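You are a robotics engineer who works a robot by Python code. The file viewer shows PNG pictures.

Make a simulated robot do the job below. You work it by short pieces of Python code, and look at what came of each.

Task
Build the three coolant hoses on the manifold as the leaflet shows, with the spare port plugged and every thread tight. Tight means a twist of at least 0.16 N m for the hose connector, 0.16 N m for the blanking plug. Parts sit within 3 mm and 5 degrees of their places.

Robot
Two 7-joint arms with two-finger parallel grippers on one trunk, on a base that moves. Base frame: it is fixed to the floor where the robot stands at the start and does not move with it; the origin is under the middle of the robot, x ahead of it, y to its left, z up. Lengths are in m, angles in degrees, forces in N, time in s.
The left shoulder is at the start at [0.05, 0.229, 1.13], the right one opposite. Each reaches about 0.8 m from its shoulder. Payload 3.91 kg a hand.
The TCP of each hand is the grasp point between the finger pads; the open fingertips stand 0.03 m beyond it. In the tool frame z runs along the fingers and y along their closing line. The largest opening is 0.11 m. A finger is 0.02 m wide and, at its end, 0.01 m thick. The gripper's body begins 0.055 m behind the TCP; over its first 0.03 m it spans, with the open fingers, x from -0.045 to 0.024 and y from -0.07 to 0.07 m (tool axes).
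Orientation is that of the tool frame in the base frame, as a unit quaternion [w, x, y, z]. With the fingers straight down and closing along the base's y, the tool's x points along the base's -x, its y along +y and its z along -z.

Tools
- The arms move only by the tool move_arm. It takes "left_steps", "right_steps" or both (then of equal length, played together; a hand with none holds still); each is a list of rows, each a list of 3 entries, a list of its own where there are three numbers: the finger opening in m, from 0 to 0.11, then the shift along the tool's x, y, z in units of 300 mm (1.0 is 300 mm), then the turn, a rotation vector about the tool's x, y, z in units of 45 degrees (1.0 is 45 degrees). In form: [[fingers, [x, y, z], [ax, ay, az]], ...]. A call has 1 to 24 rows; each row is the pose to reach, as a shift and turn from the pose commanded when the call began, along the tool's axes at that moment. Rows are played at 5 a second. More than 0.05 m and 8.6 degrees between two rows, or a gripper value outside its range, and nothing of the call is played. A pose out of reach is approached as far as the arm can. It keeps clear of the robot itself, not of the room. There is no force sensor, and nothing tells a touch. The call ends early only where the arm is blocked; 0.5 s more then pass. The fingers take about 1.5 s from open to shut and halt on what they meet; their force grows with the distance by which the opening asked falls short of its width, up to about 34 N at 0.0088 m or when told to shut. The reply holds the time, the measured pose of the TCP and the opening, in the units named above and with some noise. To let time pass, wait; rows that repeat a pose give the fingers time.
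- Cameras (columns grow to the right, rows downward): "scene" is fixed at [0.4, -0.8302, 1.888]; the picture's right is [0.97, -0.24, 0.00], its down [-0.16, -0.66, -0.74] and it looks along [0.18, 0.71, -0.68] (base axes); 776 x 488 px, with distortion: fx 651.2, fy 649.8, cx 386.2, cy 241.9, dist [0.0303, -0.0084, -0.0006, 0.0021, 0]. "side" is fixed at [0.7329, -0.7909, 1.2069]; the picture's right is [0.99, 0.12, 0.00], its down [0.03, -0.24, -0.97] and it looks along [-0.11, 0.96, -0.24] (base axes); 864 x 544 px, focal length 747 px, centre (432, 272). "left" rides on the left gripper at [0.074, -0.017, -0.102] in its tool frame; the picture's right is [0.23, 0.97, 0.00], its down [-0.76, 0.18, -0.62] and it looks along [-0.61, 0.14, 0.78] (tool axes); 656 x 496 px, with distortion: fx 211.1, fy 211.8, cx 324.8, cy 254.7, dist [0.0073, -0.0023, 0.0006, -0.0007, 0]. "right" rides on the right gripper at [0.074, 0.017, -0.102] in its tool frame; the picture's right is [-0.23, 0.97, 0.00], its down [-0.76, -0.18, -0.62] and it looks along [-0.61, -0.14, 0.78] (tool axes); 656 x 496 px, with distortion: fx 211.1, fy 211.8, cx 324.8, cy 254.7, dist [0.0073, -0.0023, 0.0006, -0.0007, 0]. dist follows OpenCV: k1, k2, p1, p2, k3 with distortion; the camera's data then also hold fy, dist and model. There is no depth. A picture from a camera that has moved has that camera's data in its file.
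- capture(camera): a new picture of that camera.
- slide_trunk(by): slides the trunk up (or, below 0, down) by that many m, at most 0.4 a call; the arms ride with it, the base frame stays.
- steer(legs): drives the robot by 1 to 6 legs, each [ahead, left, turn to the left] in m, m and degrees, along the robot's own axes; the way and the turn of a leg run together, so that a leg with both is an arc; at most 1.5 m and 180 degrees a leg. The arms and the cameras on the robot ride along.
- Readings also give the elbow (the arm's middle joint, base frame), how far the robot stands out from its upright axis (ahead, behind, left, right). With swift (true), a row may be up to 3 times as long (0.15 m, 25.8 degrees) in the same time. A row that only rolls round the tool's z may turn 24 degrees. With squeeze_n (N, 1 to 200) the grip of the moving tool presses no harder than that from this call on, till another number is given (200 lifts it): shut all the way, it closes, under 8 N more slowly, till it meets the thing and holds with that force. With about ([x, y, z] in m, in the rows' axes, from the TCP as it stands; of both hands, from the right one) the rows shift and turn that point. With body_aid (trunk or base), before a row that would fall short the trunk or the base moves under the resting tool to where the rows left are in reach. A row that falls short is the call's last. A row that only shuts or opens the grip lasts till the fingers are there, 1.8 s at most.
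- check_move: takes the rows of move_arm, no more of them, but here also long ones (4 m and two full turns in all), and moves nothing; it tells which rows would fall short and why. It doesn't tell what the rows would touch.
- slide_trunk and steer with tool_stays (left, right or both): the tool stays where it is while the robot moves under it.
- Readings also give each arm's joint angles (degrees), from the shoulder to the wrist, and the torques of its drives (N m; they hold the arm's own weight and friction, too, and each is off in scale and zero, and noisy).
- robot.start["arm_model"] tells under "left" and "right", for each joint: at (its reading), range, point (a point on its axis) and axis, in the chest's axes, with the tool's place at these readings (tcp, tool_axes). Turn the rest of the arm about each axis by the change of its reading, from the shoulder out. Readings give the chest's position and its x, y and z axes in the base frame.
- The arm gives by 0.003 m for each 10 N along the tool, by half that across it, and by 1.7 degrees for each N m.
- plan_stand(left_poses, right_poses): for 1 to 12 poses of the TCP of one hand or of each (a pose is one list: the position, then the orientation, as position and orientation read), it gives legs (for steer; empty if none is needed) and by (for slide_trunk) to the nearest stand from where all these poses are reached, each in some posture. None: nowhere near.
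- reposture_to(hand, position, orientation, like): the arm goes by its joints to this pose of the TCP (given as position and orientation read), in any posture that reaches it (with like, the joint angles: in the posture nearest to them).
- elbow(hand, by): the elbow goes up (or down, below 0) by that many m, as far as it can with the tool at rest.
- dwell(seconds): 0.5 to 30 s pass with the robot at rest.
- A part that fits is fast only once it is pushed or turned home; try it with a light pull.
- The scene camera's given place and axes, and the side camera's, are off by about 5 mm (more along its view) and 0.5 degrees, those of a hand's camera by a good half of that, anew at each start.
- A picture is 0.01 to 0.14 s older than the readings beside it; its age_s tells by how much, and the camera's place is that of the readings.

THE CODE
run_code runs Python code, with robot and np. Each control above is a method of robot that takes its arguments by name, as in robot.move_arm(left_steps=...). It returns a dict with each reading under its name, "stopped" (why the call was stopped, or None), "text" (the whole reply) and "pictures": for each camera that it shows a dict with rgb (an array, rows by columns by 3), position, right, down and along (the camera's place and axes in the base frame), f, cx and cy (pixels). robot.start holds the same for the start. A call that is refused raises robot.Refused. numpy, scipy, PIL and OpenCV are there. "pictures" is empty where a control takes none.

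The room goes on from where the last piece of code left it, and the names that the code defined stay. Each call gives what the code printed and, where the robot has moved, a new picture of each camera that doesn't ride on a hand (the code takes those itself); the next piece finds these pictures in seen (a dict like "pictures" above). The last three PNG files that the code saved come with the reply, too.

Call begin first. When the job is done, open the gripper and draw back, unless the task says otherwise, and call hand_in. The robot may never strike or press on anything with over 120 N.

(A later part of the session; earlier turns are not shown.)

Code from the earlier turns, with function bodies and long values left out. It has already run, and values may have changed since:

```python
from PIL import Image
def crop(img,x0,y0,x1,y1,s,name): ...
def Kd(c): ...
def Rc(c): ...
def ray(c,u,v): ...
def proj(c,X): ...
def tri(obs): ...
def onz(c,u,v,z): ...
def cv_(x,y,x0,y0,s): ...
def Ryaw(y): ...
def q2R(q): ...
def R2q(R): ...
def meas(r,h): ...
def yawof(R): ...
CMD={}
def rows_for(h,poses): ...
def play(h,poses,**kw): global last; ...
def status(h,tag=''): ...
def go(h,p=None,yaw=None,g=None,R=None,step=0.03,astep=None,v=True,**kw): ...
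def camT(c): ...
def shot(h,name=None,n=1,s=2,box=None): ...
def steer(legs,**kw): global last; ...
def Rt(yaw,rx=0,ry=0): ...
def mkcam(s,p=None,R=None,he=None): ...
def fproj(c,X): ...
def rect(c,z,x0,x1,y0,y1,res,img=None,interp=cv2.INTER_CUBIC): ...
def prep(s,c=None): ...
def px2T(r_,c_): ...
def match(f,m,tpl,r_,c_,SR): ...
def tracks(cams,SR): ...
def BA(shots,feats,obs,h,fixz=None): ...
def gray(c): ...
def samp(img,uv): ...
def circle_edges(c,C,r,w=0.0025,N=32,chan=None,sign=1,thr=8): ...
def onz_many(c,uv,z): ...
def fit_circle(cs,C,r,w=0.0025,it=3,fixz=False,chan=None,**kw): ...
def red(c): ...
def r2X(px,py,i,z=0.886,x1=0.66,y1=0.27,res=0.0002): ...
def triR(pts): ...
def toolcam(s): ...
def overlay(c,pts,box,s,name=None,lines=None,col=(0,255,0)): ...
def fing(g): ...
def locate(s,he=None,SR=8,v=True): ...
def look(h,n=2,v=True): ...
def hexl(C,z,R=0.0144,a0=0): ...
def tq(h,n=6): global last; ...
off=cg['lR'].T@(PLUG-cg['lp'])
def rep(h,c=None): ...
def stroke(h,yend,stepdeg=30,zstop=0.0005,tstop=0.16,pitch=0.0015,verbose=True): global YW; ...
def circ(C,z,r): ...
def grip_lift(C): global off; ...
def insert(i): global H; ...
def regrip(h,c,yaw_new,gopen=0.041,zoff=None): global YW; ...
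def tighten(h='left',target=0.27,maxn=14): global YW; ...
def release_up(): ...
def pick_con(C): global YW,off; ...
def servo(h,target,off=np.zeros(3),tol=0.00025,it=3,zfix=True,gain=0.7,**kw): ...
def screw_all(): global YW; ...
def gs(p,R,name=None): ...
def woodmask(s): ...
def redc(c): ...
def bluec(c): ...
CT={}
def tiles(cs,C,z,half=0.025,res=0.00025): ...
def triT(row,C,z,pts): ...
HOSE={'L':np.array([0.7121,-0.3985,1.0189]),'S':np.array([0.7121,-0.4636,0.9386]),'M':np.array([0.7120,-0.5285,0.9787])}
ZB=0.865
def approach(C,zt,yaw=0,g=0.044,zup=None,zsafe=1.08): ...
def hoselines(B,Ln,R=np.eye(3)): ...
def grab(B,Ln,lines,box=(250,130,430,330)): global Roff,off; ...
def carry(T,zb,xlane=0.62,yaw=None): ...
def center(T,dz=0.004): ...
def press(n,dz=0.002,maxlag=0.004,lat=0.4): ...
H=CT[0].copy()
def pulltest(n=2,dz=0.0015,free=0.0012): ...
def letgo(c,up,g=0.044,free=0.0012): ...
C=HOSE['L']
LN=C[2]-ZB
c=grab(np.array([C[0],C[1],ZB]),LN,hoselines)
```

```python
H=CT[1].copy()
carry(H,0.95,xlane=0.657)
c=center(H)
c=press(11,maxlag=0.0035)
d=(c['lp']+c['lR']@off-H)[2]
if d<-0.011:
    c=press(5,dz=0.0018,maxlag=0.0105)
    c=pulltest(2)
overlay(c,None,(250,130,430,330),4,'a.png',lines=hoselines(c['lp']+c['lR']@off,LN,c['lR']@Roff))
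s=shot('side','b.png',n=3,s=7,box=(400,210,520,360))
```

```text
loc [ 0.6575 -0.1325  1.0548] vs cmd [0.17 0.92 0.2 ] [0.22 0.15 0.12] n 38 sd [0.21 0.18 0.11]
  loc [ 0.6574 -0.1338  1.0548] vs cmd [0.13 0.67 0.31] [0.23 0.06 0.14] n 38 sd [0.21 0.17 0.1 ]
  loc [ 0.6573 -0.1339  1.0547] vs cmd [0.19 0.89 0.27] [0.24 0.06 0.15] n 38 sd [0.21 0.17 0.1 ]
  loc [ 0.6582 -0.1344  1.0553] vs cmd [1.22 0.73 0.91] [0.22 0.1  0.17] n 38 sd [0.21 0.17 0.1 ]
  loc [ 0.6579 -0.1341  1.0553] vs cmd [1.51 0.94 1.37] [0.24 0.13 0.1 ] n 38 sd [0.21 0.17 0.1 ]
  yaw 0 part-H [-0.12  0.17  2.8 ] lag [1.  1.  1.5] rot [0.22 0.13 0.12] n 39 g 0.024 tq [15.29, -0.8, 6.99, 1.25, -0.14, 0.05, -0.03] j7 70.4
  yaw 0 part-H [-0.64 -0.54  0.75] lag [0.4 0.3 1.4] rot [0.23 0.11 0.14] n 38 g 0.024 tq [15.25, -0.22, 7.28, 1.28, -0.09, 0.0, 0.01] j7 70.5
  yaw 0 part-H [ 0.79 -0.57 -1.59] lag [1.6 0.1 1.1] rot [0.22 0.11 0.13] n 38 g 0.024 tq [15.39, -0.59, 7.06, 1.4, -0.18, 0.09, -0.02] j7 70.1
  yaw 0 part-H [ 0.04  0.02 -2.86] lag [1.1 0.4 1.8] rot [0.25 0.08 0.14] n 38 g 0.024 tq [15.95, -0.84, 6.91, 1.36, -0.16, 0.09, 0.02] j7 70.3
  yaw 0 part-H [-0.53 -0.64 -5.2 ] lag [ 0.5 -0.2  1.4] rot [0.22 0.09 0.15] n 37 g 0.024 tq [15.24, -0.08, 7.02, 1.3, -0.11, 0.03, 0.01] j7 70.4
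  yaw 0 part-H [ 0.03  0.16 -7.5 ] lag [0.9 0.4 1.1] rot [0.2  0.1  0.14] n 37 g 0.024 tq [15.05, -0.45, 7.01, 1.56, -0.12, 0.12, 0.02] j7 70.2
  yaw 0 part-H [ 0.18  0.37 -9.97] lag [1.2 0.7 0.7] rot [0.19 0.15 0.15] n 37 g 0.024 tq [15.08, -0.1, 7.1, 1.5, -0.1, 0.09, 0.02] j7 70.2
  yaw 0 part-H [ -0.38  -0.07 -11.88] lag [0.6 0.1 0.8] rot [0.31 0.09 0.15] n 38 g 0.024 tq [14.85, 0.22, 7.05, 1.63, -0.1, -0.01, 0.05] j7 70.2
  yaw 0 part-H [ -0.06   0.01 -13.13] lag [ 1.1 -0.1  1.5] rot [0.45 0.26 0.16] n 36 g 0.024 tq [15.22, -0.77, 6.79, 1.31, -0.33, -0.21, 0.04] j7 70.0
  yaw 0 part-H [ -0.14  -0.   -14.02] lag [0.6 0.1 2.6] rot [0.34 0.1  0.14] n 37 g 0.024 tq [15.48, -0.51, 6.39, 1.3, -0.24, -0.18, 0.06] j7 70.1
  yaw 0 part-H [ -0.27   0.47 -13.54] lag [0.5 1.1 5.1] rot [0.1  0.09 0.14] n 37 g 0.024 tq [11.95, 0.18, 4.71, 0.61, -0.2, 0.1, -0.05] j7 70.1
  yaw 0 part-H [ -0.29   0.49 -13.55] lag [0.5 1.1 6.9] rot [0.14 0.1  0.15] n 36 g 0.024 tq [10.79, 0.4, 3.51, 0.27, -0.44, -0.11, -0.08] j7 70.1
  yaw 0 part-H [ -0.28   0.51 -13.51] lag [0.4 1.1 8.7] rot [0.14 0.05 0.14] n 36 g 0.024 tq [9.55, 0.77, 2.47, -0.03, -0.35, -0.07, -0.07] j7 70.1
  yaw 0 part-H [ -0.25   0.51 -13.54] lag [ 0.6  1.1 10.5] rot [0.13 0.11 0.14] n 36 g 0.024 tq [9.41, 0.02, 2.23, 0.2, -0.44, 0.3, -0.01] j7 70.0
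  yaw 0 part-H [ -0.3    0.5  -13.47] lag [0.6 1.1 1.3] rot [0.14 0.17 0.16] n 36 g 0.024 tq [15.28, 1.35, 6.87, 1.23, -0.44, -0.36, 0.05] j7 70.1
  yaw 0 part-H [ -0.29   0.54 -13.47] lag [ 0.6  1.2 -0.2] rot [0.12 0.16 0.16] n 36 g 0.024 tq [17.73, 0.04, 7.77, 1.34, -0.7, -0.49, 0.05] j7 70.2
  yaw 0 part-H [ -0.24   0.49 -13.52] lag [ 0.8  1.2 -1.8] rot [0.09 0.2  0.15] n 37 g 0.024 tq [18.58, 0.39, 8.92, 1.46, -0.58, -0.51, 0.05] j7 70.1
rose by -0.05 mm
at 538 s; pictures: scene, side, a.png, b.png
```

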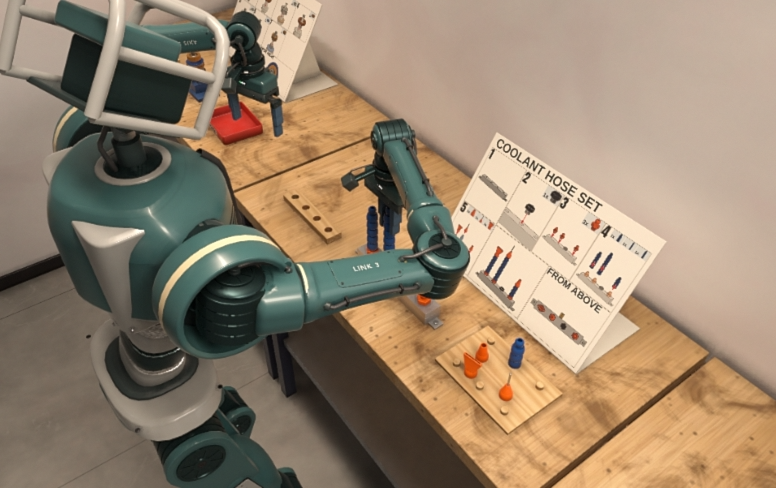

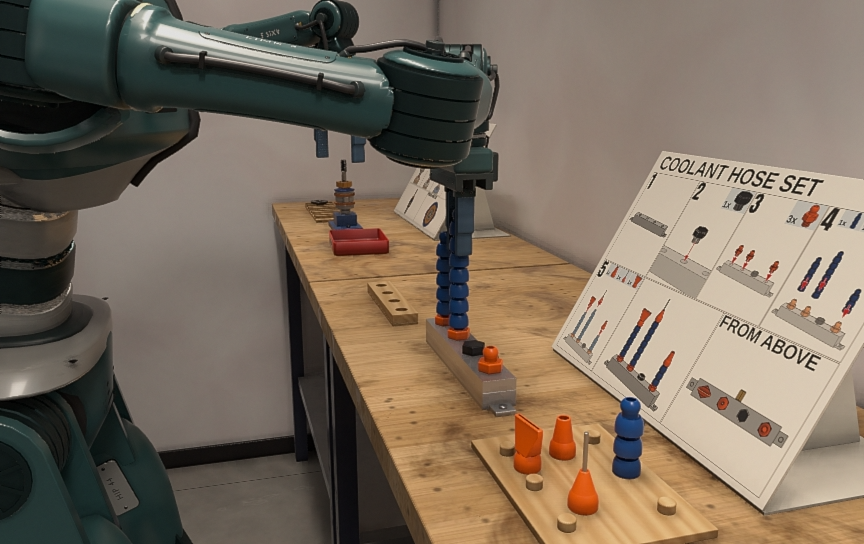

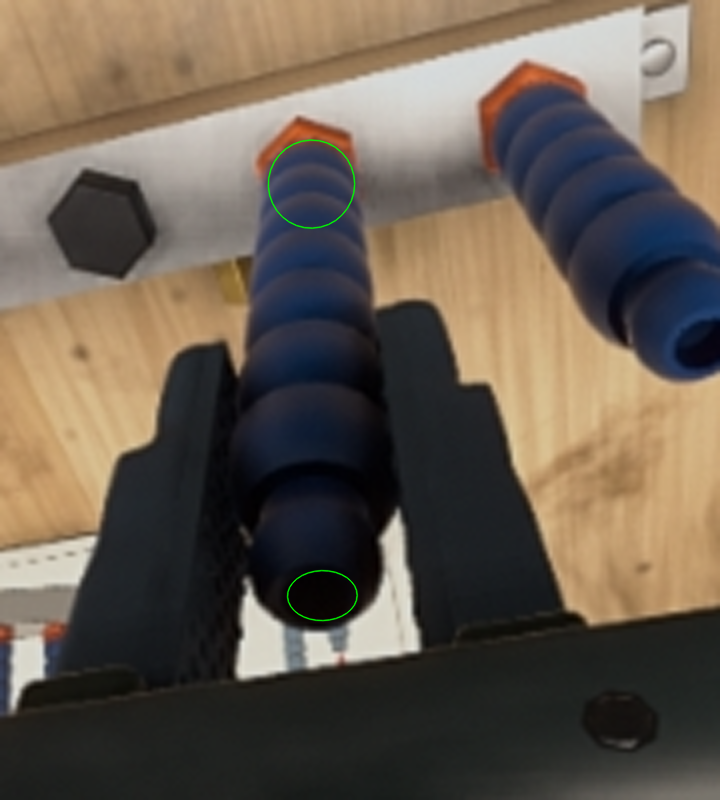

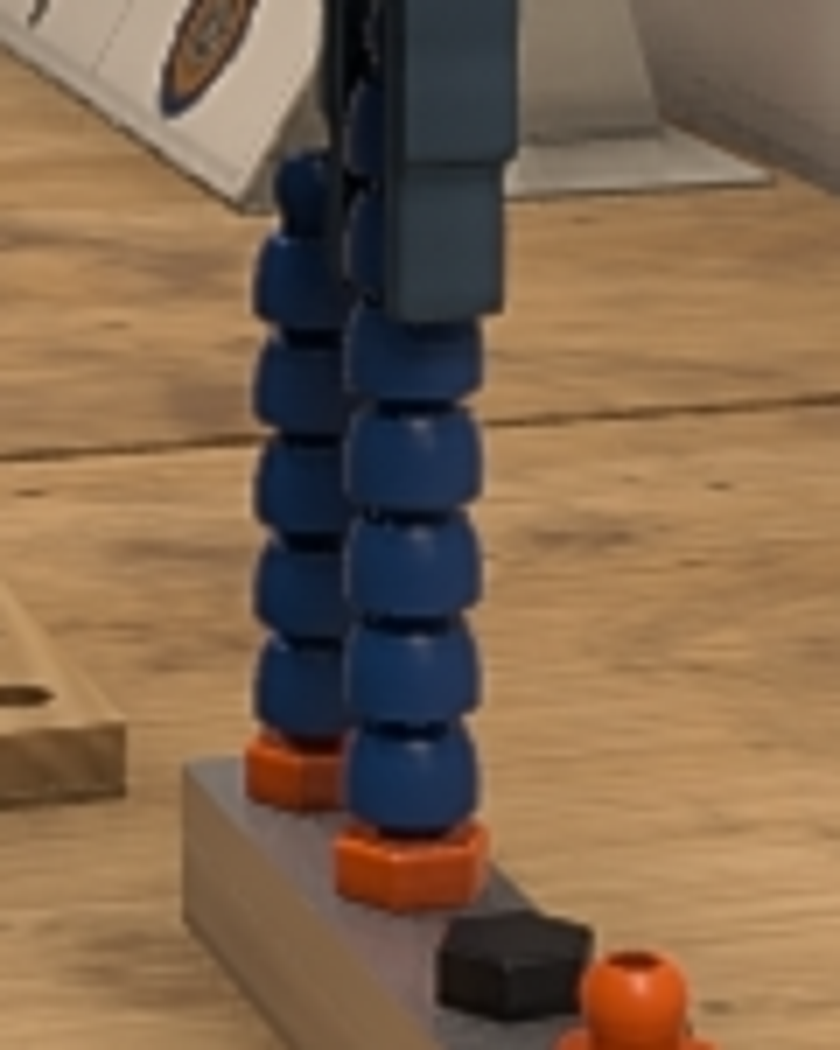

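```python
c=letgo(c,0.078)
a=overlay(c,None,(250,100,430,300),4,'c.png',lines=hoselines(H-[0,0,0.0135],LN))
C=HOSE['S']; LN=C[2]-ZB
c=approach(C,C[2]-0.025,zsafe=1.11)
overlay(c,None,(250,130,430,330),4,'b.png',lines=hoselines(np.array([C[0],C[1],ZB]),LN));
c=grab(np.array([C[0],C[1],ZB]),LN,hoselines)
```

```text
loc [ 0.6577 -0.1338  1.1151] vs cmd [1.29 0.9  1.22] [0.01 0.16 0.15] n 45 sd [0.28 0.25 0.13]
  loc [ 0.713  -0.464   0.9784] vs cmd [ 0.88 -0.37 -0.25] [0.14 0.23 0.08] n 24 sd [0.15 0.13 0.08]
  loc [ 0.7121 -0.4632  0.9798] vs cmd [0.59 0.11 0.99] [0.11 0.17 0.1 ] n 26 sd [0.15 0.13 0.08]
  loc [ 0.7124 -0.4636  0.9785] vs cmd [ 0.95 -0.    0.5 ] [0.12 0.17 0.08] n 25 sd [0.15 0.13 0.08]
  loc [ 0.7129 -0.4647  0.9119] vs cmd [ 1.43 -1.07 -1.23] [0.09 0.15 0.11] n 19 sd [0.07 0.12 0.05]
  loc [ 0.712  -0.4636  0.9142] vs cmd [ 0.91 -0.51  0.2 ] [0.08 0.08 0.12] n 17 sd [0.08 0.13 0.05]
  loc [ 0.7121 -0.4638  0.9141] vs cmd [ 0.96 -0.7   0.45] [0.08 0.08 0.09] n 17 sd [0.08 0.13 0.06]
  loc [ 0.7121 -0.4638  0.9141] vs cmd [ 0.94 -0.85  0.7 ] [0.08 0.08 0.08] n 17 sd [0.08 0.13 0.06]
  loc [ 0.7127 -0.4629  0.9132] vs cmd [ 1.59 -0.05  0.06] [0.11 0.11 0.09] n 19 sd [0.07 0.13 0.05]
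  loc [ 0.7127 -0.4629  0.9138] vs cmd [1.91 0.32 0.42] [0.08 0.12 0.1 ] n 19 sd [0.07 0.13 0.05]
  loc [ 0.7123 -0.4638  0.9142] vs cmd [ 1.77 -0.24  0.93] [0.09 0.11 0.07] n 19 sd [0.07 0.13 0.05]
  loc [ 0.712  -0.4637  0.9131] vs cmd [ 1.45 -0.13 -0.15] [0.08 0.08 0.09] n 20 sd [0.07 0.12 0.05]
g 0.0241
  loc [ 0.712  -0.4637  0.9131] vs cmd [ 1.47 -0.13 -0.15] [0.07 0.08 0.08] n 20 sd [0.07 0.12 0.05]
off [-0.0002  0.      0.0481] g 0.0234
  loc [ 0.712  -0.4638  0.9175] vs cmd [ 1.48 -0.23  0.27] [0.09 0.06 0.08] n 21 sd [0.07 0.12 0.05]
 r cmd [ 0.7105 -0.4636  0.9173] yaw -0.0 err mm [ 0.7 -0.6  0.3] rot [0.25 0.07 0.07] open 0.0234 j [66.6, 50.1, -79.4, 75.1, 77.6, -79.0, 24.9] tq [14.6, 2.99, 6.91, 1.34, 0.0, -0.08, -0.04]
  loc [ 0.7121 -0.4633  0.9342] vs cmd [1.58 0.28 0.93] [0.1  0.05 0.1 ] n 22 sd [0.1  0.12 0.06]
 r cmd [ 0.7105 -0.4636  0.9333] yaw -0.0 err mm [ 1.5 -0.3  1.7] rot [0.25 0.07 0.07] open 0.0234 j [69.8, 51.1, -81.4, 76.8, 79.5, -80.2, 25.6] tq [14.57, 3.07, 7.15, 1.43, -0.04, -0.05, 0.03]
at 556 s; pictures: scene, side, c.png, b.png, a.png
```

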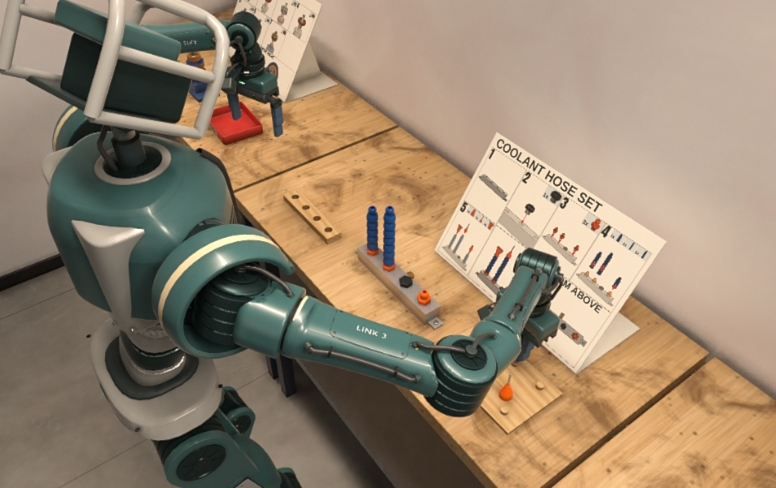

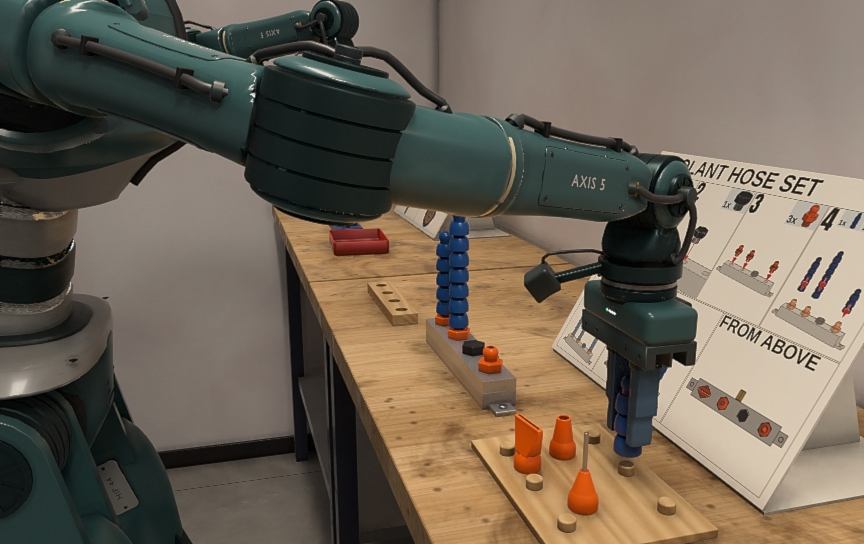

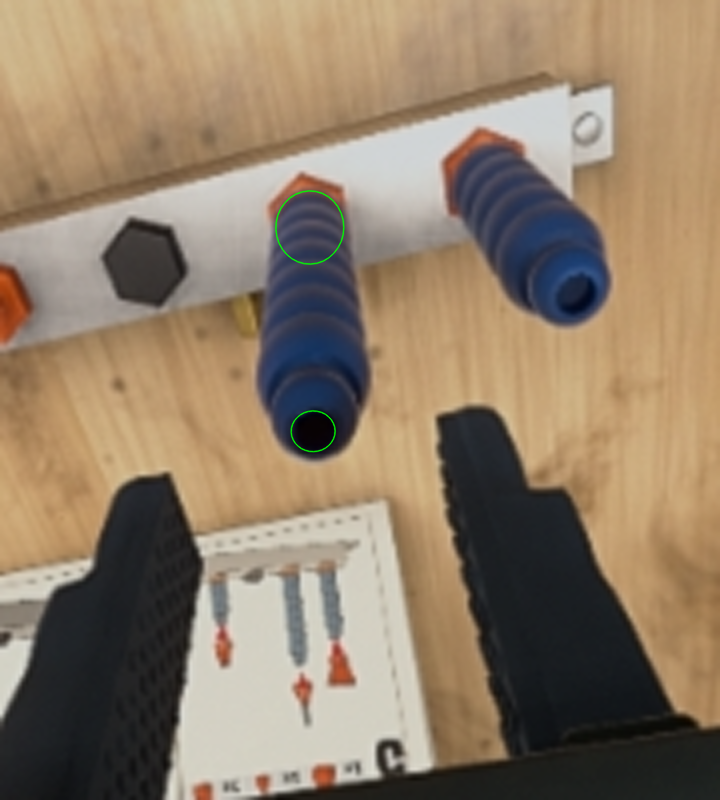

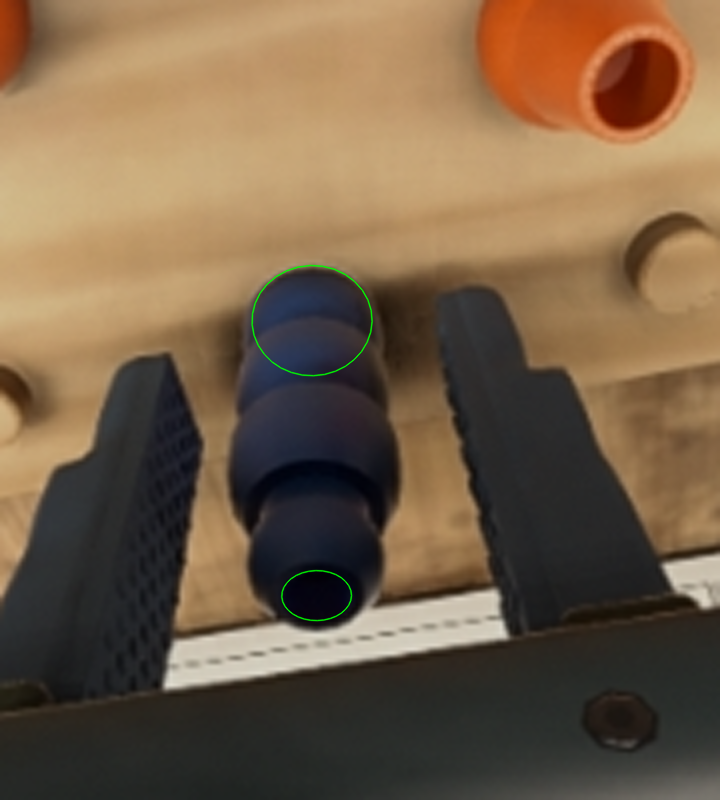

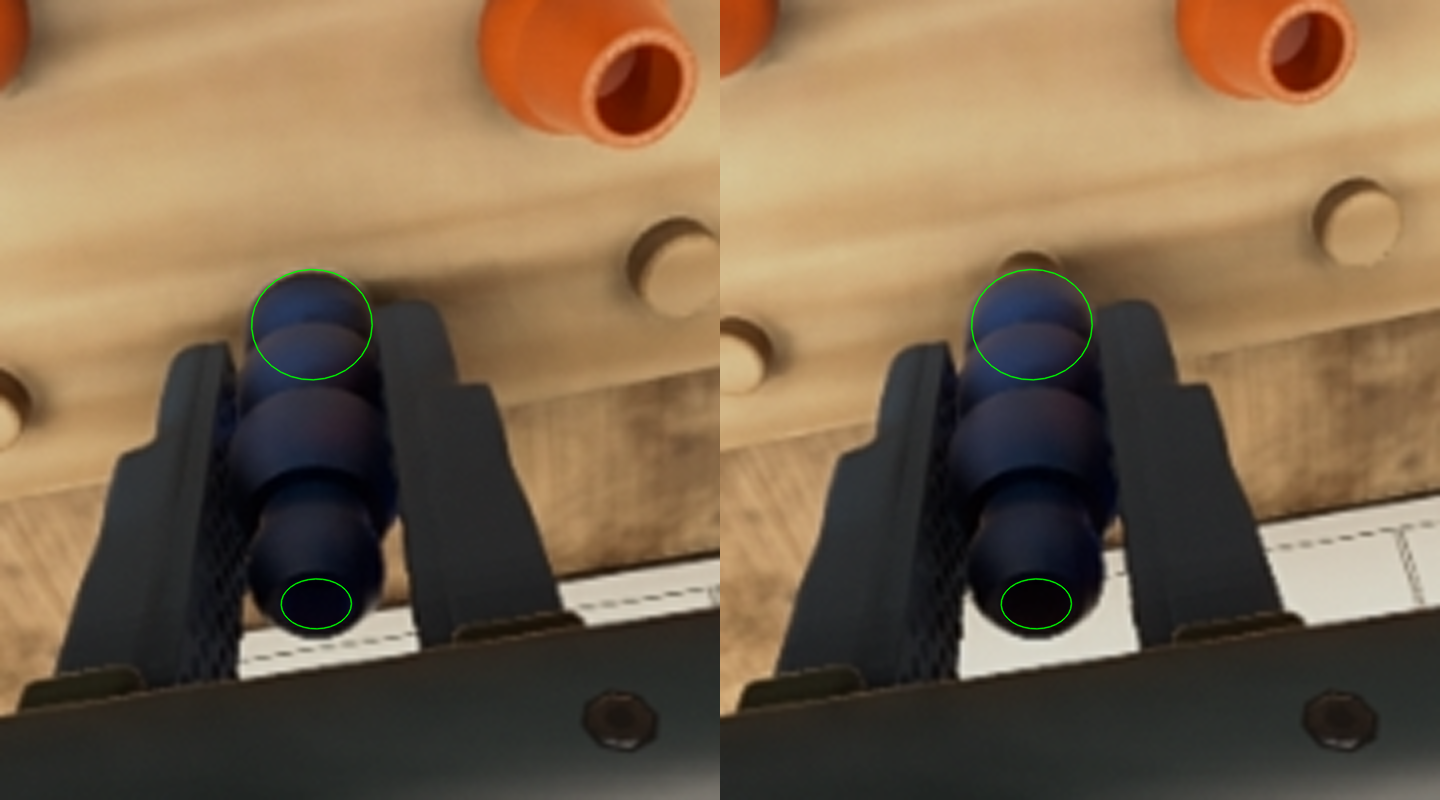

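```python
H=CT[3].copy()
carry(H,0.95,xlane=0.70)
c=center(H)
c=press(12,maxlag=0.0035)
d=(c['lp']+c['lR']@off-H)[2]
if d<-0.011:
    c=press(5,dz=0.0018,maxlag=0.0100)
    c=pulltest(2,free=0.0007)
overlay(c,None,(250,130,430,330),4,'a.png',lines=hoselines(c['lp']+c['lR']@off,LN,c['lR']@Roff))
s=shot('side','b.png',n=3,s=7,box=(420,240,540,390))
```

```text
loc [ 0.6576 -0.2535  0.9742] vs cmd [0.31 0.02 1.11] [0.09 0.07 0.12] n 45 sd [0.16 0.07 0.1 ]
  loc [ 0.6577 -0.2536  0.9731] vs cmd [ 0.69 -0.05  0.62] [0.08 0.11 0.09] n 44 sd [0.16 0.07 0.1 ]
  loc [ 0.6577 -0.2536  0.973 ] vs cmd [ 0.98 -0.    0.55] [0.08 0.1  0.09] n 44 sd [0.16 0.07 0.1 ]
  loc [ 0.6577 -0.2535  0.9731] vs cmd [1.26 0.08 0.55] [0.08 0.11 0.1 ] n 44 sd [0.16 0.07 0.1 ]
  loc [ 0.6572 -0.2531  0.9735] vs cmd [1.08 0.51 0.98] [0.09 0.08 0.1 ] n 43 sd [0.16 0.07 0.1 ]
  yaw 360 part-H [0.08 0.37 2.05] lag [1.1 0.6 0.6] rot [0.07 0.06 0.1 ] n 42 g 0.0234 tq [14.12, 0.32, 7.09, 1.96, -0.04, 0.08, 0.01] j7 60.7
  yaw 360 part-H [ 0.25  0.27 -0.3 ] lag [1.4 0.7 0.3] rot [0.06 0.1  0.1 ] n 41 g 0.0234 tq [14.34, 0.47, 6.65, 2.02, -0.08, 0.04, -0.01] j7 60.7
  yaw 360 part-H [ 1.26 -0.49 -1.83] lag [2.5 0.  0.7] rot [0.08 0.08 0.09] n 41 g 0.0234 tq [13.96, 0.33, 7.08, 1.93, -0.09, 0.02, 0.01] j7 60.4
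  yaw 360 part-H [ 0.46  0.09 -4.49] lag [2.2 0.4 0.1] rot [0.07 0.1  0.1 ] n 41 g 0.0234 tq [14.05, 0.26, 6.87, 1.9, -0.08, 0.01, 0.0] j7 60.5
  yaw 360 part-H [-1.03  0.27 -5.53] lag [0.9 0.6 1. ] rot [0.08 0.12 0.15] n 39 g 0.0234 tq [14.45, 1.02, 6.72, 2.2, -0.13, 0.08, 0.06] j7 60.7
  yaw 360 part-H [-0.27 -0.46 -7.63] lag [ 1.2 -0.1  0.9] rot [0.12 0.1  0.09] n 39 g 0.0234 tq [14.0, 0.41, 6.72, 1.9, -0.19, -0.03, -0.03] j7 60.5
  yaw 360 part-H [-0.39 -0.41 -9.93] lag [ 1.  -0.2  0.6] rot [0.1  0.09 0.09] n 39 g 0.0234 tq [14.05, 0.37, 6.78, 1.75, -0.19, 0.02, -0.03] j7 60.4
  yaw 360 part-H [  0.32  -0.01 -12.17] lag [1.7 0.  0.4] rot [0.15 0.32 0.12] n 37 g 0.0234 tq [14.68, 0.42, 6.97, 1.51, -0.48, 0.09, 0.0] j7 60.1
  yaw 360 part-H [  0.25  -0.02 -13.17] lag [1.6 0.1 1.4] rot [0.09 0.1  0.11] n 37 g 0.0234 tq [13.87, 1.26, 7.01, 1.95, -0.24, 0.08, 0.01] j7 60.3
  yaw 360 part-H [  0.22  -0.02 -14.22] lag [1.6 0.1 2.3] rot [0.09 0.05 0.1 ] n 39 g 0.0234 tq [12.64, 1.63, 6.14, 1.52, -0.19, -0.14, 0.03] j7 60.3
  yaw 360 part-H [ -0.16  -0.05 -13.79] lag [1.2 0.  4.8] rot [0.11 0.04 0.1 ] n 38 g 0.0234 tq [11.37, 0.82, 4.64, 0.94, -0.29, 0.12, 0.01] j7 60.3
  yaw 360 part-H [ -0.22   0.01 -13.69] lag [1.2 0.1 6.7] rot [0.11 0.05 0.1 ] n 38 g 0.0234 tq [9.82, -0.16, 3.93, 0.45, -0.39, 0.37, 0.03] j7 60.3
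  yaw 360 part-H [ -0.16   0.02 -13.77] lag [1.2 0.1 8.4] rot [0.06 0.04 0.08] n 39 g 0.0234 tq [8.31, -0.1, 3.02, 0.44, -0.46, 0.63, -0.04] j7 60.3
  yaw 360 part-H [ -0.16   0.03 -13.8 ] lag [ 1.2  0.1 10.2] rot [0.04 0.03 0.08] n 39 g 0.0234 tq [6.98, -0.27, 1.95, 0.18, -0.5, 0.81, -0.06] j7 60.2
  yaw 360 part-H [ -0.17   0.03 -13.77] lag [1.3 0.2 0.7] rot [0.04 0.14 0.12] n 39 g 0.0234 tq [13.22, 1.17, 6.38, 1.87, -0.16, -0.03, 0.03] j7 60.4
  yaw 360 part-H [ -0.2    0.01 -13.71] lag [ 1.2  0.1 -0.7] rot [0.08 0.09 0.11] n 38 g 0.0234 tq [15.06, 1.48, 7.23, 2.24, 0.14, -0.37, 0.05] j7 60.5
  yaw 360 part-H [ -0.2   -0.   -13.67] lag [ 1.2  0.1 -2.2] rot [0.1  0.09 0.1 ] n 39 g 0.0234 tq [16.31, 1.14, 8.21, 2.33, 0.08, -0.4, 0.03] j7 60.5
rose by 0.10 mm
at 573 s; pictures: scene, side, a.png, b.png
```

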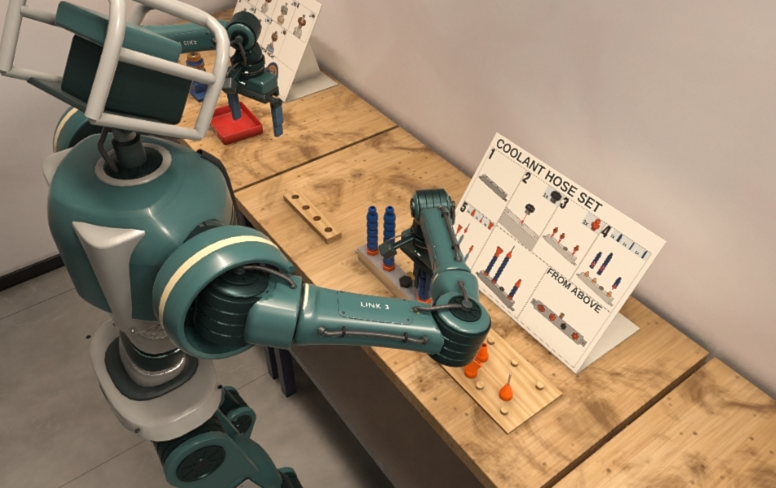

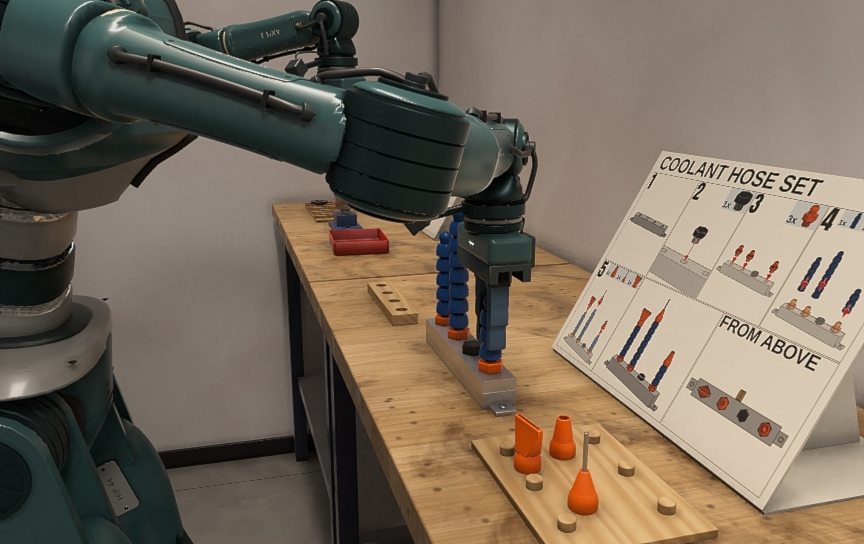

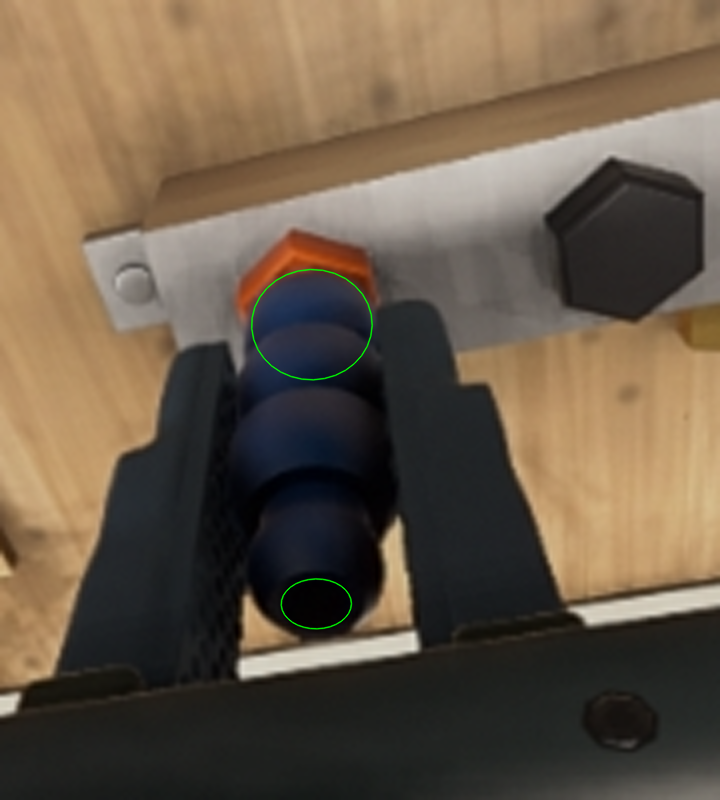

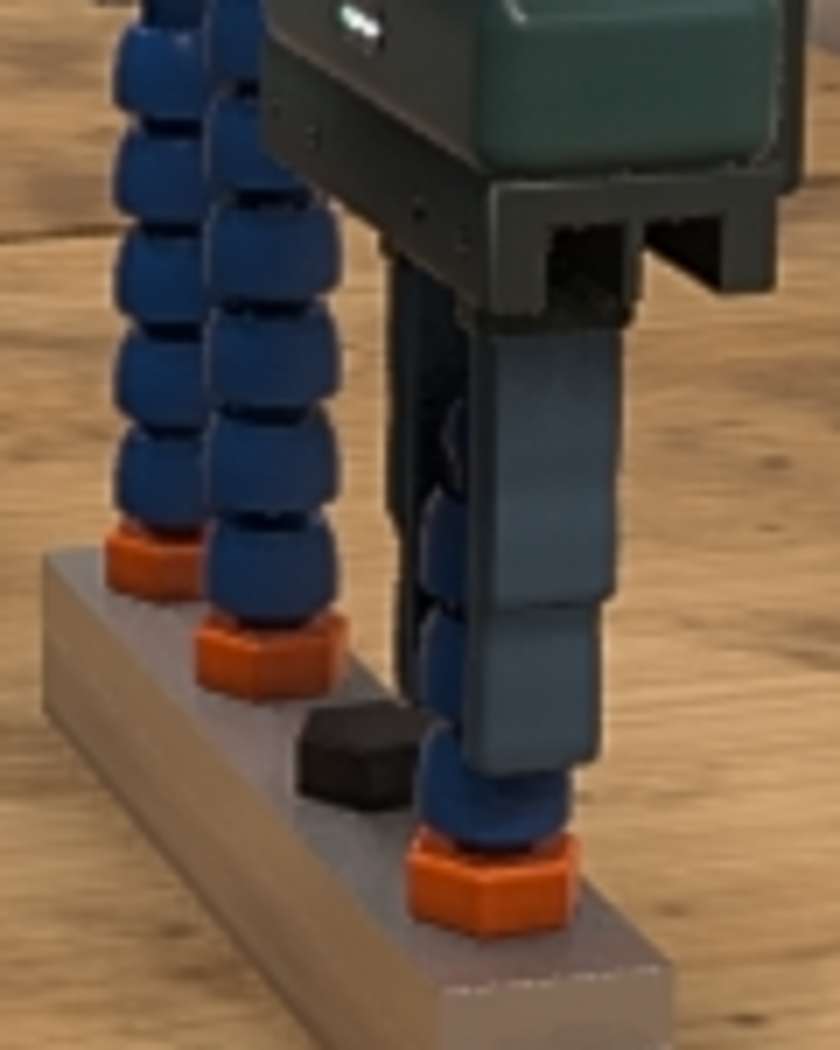

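```python
c=letgo(c,0.078,free=0.0007)
v1=c
go('right',[0.657,-0.253,1.12],v=False); v2=look('right')
go('right',[0.657,-0.16,1.12],v=False); v3=look('right')
go('right',[0.657,-0.10,1.12],yaw=0,v=False); v4=look('right')
go('right',[0.657,-0.10,1.12],yaw=70,v=False); v5=look('right')
go('right',[0.657,-0.16,1.12],yaw=130,v=False); v6=look('right')
go('right',[0.657,-0.25,1.12],yaw=60,v=False); v7=look('right')
VS=[v1,v2,v3,v4,v5,v6,v7]
TOP={}
for i,z in ((0,1.021),(1,1.061),(3,0.981)):
    C_,r_,n,e=fit_circle(VS,[CT[i][0],CT[i][1],z],0.0043,w=0.0015,chan=bluec,thr=5); print(i,C_,r_,n,e,C_-CT[i]); TOP[i]=C_
Image.fromarray(np.vstack([tiles(VS,TOP[i],TOP[i][2]) for i in (0,1,3)])).save('b.png')
NZ={'R':np.array([0.6714,-0.4158,0.9052]),'N':np.array([0.6477,-0.5054,0.9352]),'F':np.array([0.6293,-0.431,0.9135])}
C=NZ['R']; LN=C[2]-ZB
c=approach(C,0.8962,g=0.042,zsafe=1.10,zup=0.95)
overlay(c,None,(250,150,430,330),5,'a.png',lines=hoselines(np.array([C[0],C[1],ZB]),LN));
s=shot('side','c.png',n=3,s=7,box=(500,370,630,500))
```

```text
loc [ 0.6573 -0.2537  1.0327] vs cmd [ 1.53  0.03 -0.1 ] [0.11 0.07 0.15] n 54 sd [0.2  0.12 0.09]
  loc [ 0.6577 -0.2539  1.1225] vs cmd [ 0.68 -0.94  2.55] [0.1  0.03 0.12] n 64 sd [0.28 0.22 0.11]
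  loc [ 0.6578 -0.1598  1.1224] vs cmd [0.79 0.2  2.36] [0.02 0.12 0.14] n 46 sd [0.29 0.23 0.13]
  loc [ 0.6581 -0.0995  1.1227] vs cmd [1.09 0.52 2.65] [-0.04  0.16  0.08] n 46 sd [0.3  0.27 0.15]
  loc [ 0.6568 -0.0998  1.1218] vs cmd [-0.23  0.24  1.79] [ 0.01  0.04 -0.12] n 28 sd [0.35 0.28 0.2 ]
  loc [ 0.6587 -0.1605  1.1211] vs cmd [ 1.73 -0.53  1.07] [ 0.21  0.03 -0.18] n 36 sd [0.33 0.29 0.15]
  loc [ 0.6573 -0.2497  1.1208] vs cmd [0.31 0.33 0.79] [-0.05 -0.25  0.08] n 60 sd [0.31 0.22 0.13]
0 [ 0.6571 -0.0733  1.0215] 0.004322856065431318 5 0.1455724103905957 [-0.0003 -0.0001  0.1006]
1 [ 0.6572 -0.1334  1.0614] 0.004293881272459972 6 0.15420831131232343 [-0.0002  0.0001  0.1404]
3 [ 0.6572 -0.2535  0.9811] 0.004251812310579373 6 0.14926563201271648 [-0.0001 -0.      0.0601]
  loc [ 0.6725 -0.415   0.9492] vs cmd [ 1.12  0.75 -0.8 ] [-0.22  0.08  0.08] n 33 sd [0.07 0.08 0.05]
  loc [ 0.6715 -0.416   0.9508] vs cmd [0.91 0.37 0.25] [-0.18  0.02  0.07] n 34 sd [0.08 0.09 0.05]
  loc [ 0.6715 -0.416   0.9502] vs cmd [1.01 0.2  0.24] [-0.18  0.01  0.05] n 33 sd [0.08 0.09 0.05]
  loc [ 0.6723 -0.4164  0.898 ] vs cmd [ 1.74 -0.19  2.05] [-0.07 -0.01  0.11] n 15 sd [0.06 0.08 0.07]
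  loc [ 0.6723 -0.4164  0.898 ] vs cmd [ 2.18 -0.48  2.95] [-0.02 -0.05  0.11] n 15 sd [0.06 0.07 0.07]
  loc [ 0.6722 -0.4163  0.898 ] vs cmd [ 2.55 -0.73  3.87] [-0.01 -0.11  0.09] n 15 sd [0.06 0.08 0.07]
  loc [ 0.6722 -0.4163  0.898 ] vs cmd [ 2.92 -0.95  4.8 ] [-0.01 -0.18  0.08] n 15 sd [0.06 0.08 0.07]
  loc [ 0.6722 -0.4162  0.898 ] vs cmd [ 3.28 -1.14  5.71] [-0.02 -0.22  0.04] n 15 sd [0.06 0.08 0.07]
  loc [ 0.6722 -0.4162  0.898 ] vs cmd [ 3.68 -1.31  6.57] [-0.02 -0.22  0.02] n 15 sd [0.05 0.07 0.06]
  loc [ 0.6721 -0.4161  0.898 ] vs cmd [ 3.96 -1.45  7.5 ] [-0.02 -0.34 -0.  ] n 15 sd [0.05 0.07 0.06]
at 595 s; pictures: scene, side, b.png, a.png, c.png
```

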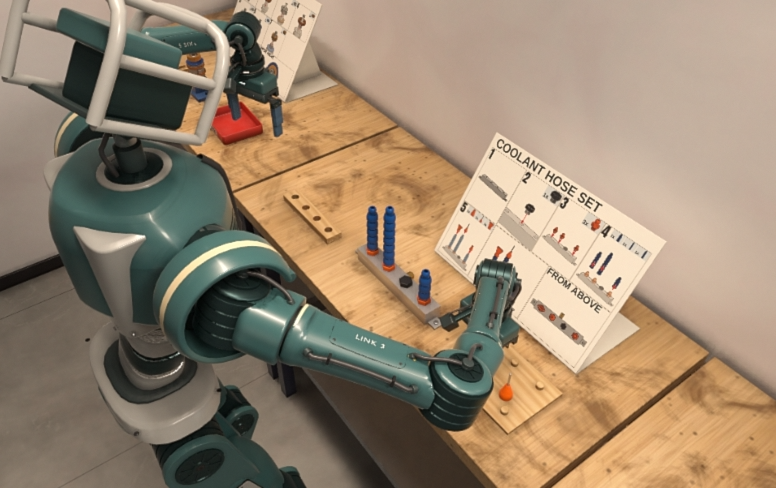

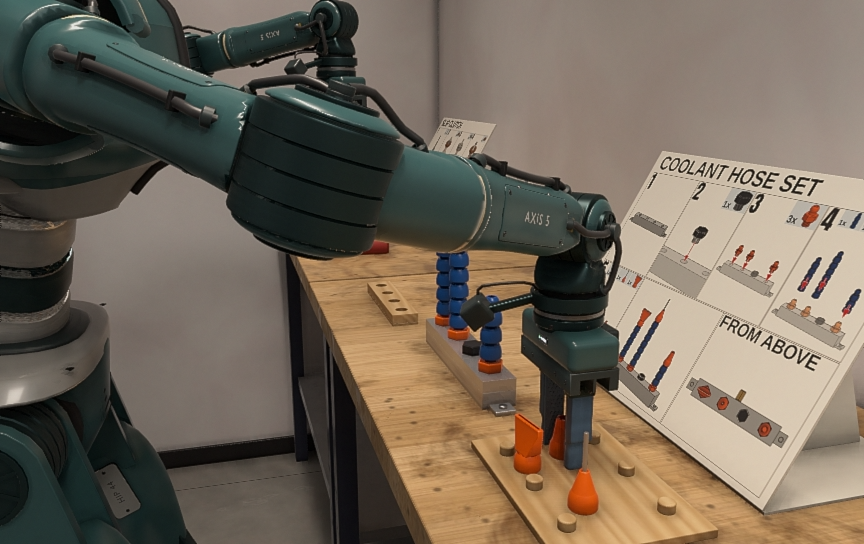

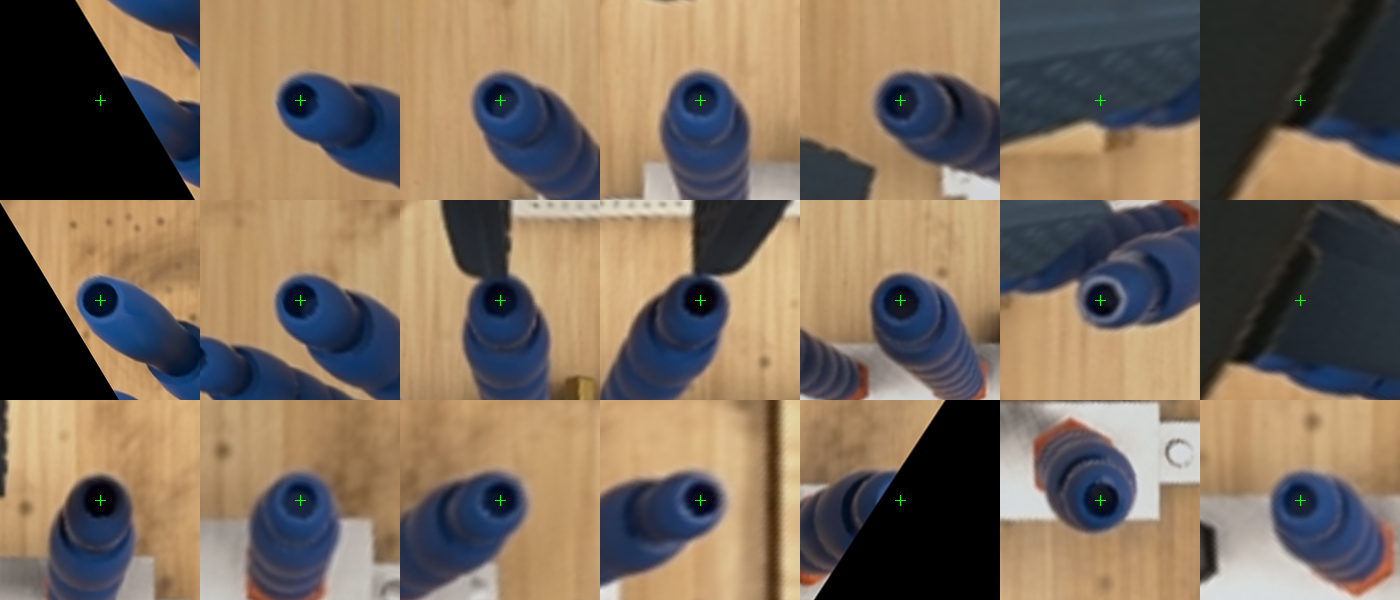

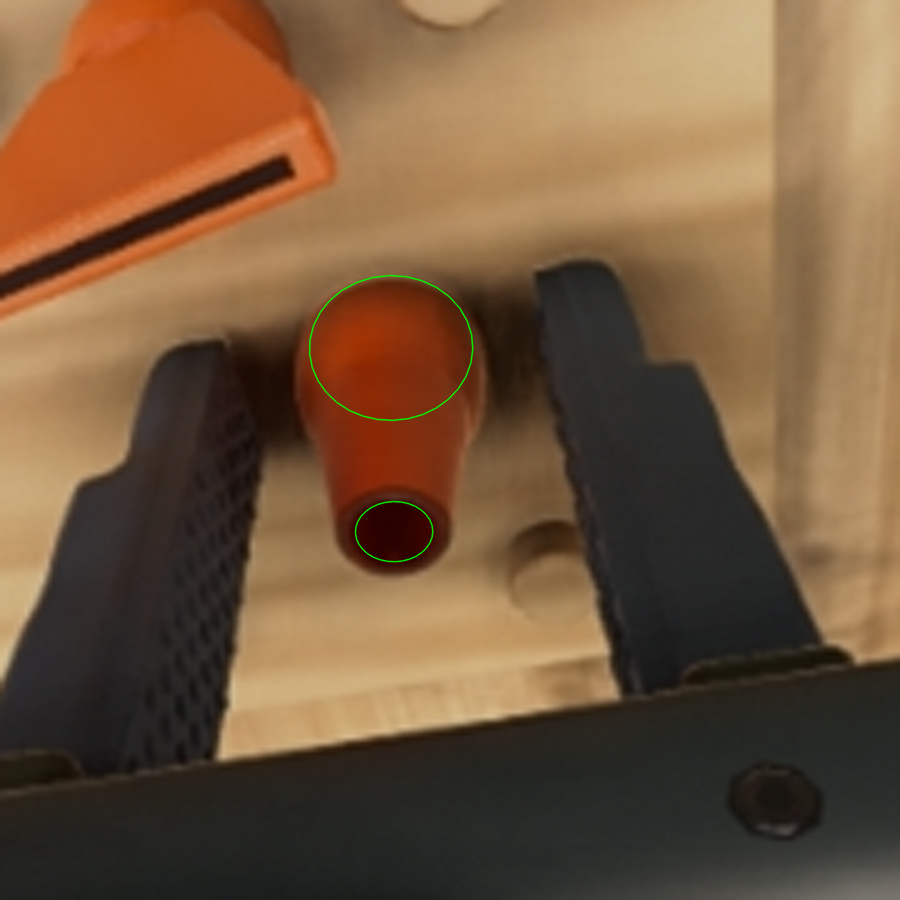

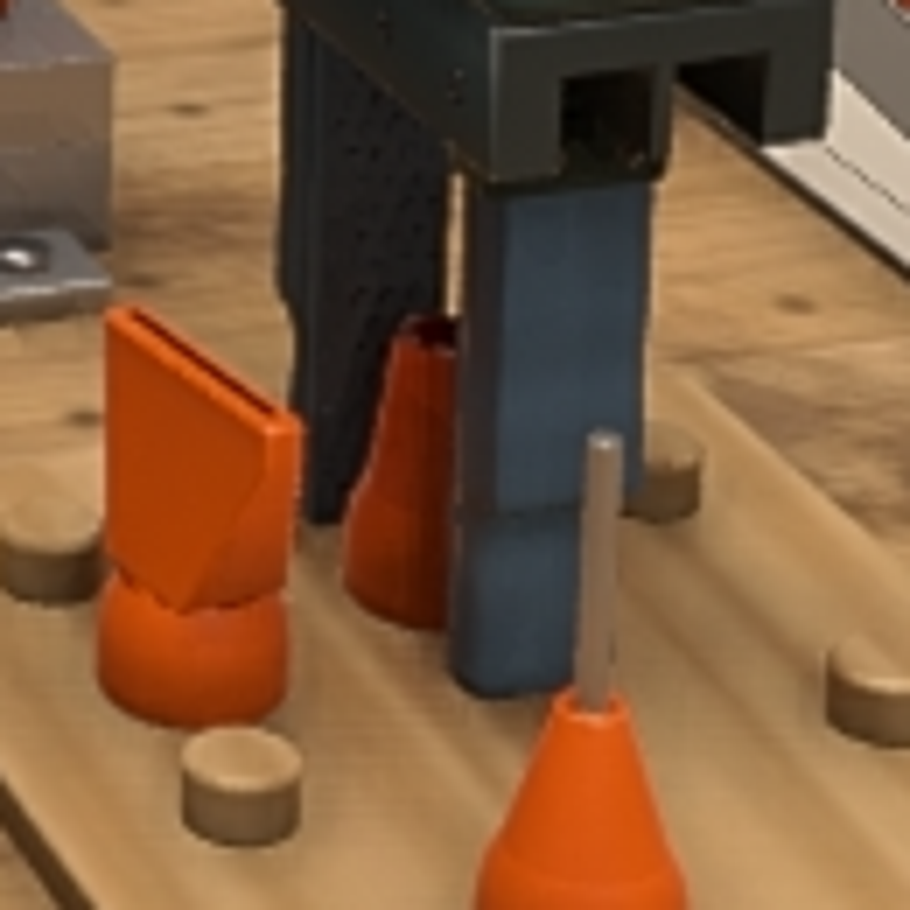

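```python
def servo(h,target,off=np.zeros(3),tol=0.00025,it=3,zfix=True,gain=0.7,**kw):
    for i in range(it):
        c=look(h); e=np.array(target)-(c['lp']+c['lR']@off)
        if not zfix: e[2]=0
        if np.abs(e).max()<tol: return c
        if (c['lp']-c['cp'])[2]>0.0032 and e[2]<0: print('blocked below?'); return c
        go(h,CMD[h]['p']+e*(1 if np.abs(e).max()>0.002 else gain),v=False,**kw)
    return look(h)
go('right',[C[0]-0.001,C[1],0.8995],step=0.004,v=False)
c=servo('right',[C[0],C[1],0.8994],tol=0.0005,it=5,gain=0.5)
def nozlines(B,Ln,R=np.eye(3)):
    return [[B+R@np.array([r*np.cos(t),r*np.sin(t),dz]) for t in np.linspace(0,2*np.pi,33)] for dz,r in [(Ln,0.0047),(0.006,0.012)]]
overlay(c,None,(250,150,430,330),4,'b.png',lines=nozlines(np.array([C[0],C[1],ZB]),LN));
c=grab(np.array([C[0],C[1],ZB]),LN,nozlines,box=(250,150,430,330))
s=shot('side','c.png',n=3,s=7,box=(500,370,630,500))
```

```text
loc [ 0.6716 -0.4147  0.9   ] vs cmd [1.16 1.07 0.46] [-0.18  0.11  0.08] n 15 sd [0.06 0.08 0.06]
  loc [ 0.6721 -0.4164  0.9003] vs cmd [ 1.82 -0.03  1.06] [-0.2   0.05  0.06] n 15 sd [0.05 0.08 0.06]
  loc [ 0.6713 -0.4156  0.8995] vs cmd [1.36 0.41 0.77] [-0.19  0.03  0.05] n 15 sd [0.05 0.07 0.06]
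  loc [ 0.6712 -0.4156  0.8996] vs cmd [1.27 0.46 0.78] [-0.2   0.05  0.05] n 15 sd [0.05 0.08 0.06]
g 0.025
  loc [ 0.6712 -0.4156  0.8995] vs cmd [1.28 0.45 0.77] [-0.2   0.04  0.05] n 15 sd [0.05 0.08 0.06]
off [-0.0002 -0.0001  0.0345] g 0.024
  loc [ 0.6704 -0.4164  0.9032] vs cmd [ 0.47 -0.3   0.38] [-0.21  0.03  0.02] n 17 sd [0.05 0.07 0.05]
 r cmd [ 0.67   -0.416   0.9028] yaw -0.0 err mm [-0.5  0.2  0.1] rot [-0.22  0.04 -0.04] open 0.024 j [67.4, 52.8, -84.4, 89.8, 76.1, -77.7, 38.0] tq [12.76, 2.88, 6.64, 1.91, -0.04, 0.03, -0.12]
  loc [ 0.6709 -0.4161  0.9199] vs cmd [ 0.99 -0.05  1.14] [-0.19  0.01  0.05] n 27 sd [0.06 0.07 0.04]
 r cmd [ 0.67   -0.416   0.9188] yaw -0.0 err mm [1.2 0.2 1.3] rot [-0.22  0.04 -0.04] open 0.024 j [68.7, 53.5, -83.5, 91.1, 76.9, -79.8, 38.3] tq [13.31, 2.76, 7.11, 1.56, -0.04, -0.14, 0.04]
at 601 s; pictures: scene, side, b.png, a.png, c.png
```

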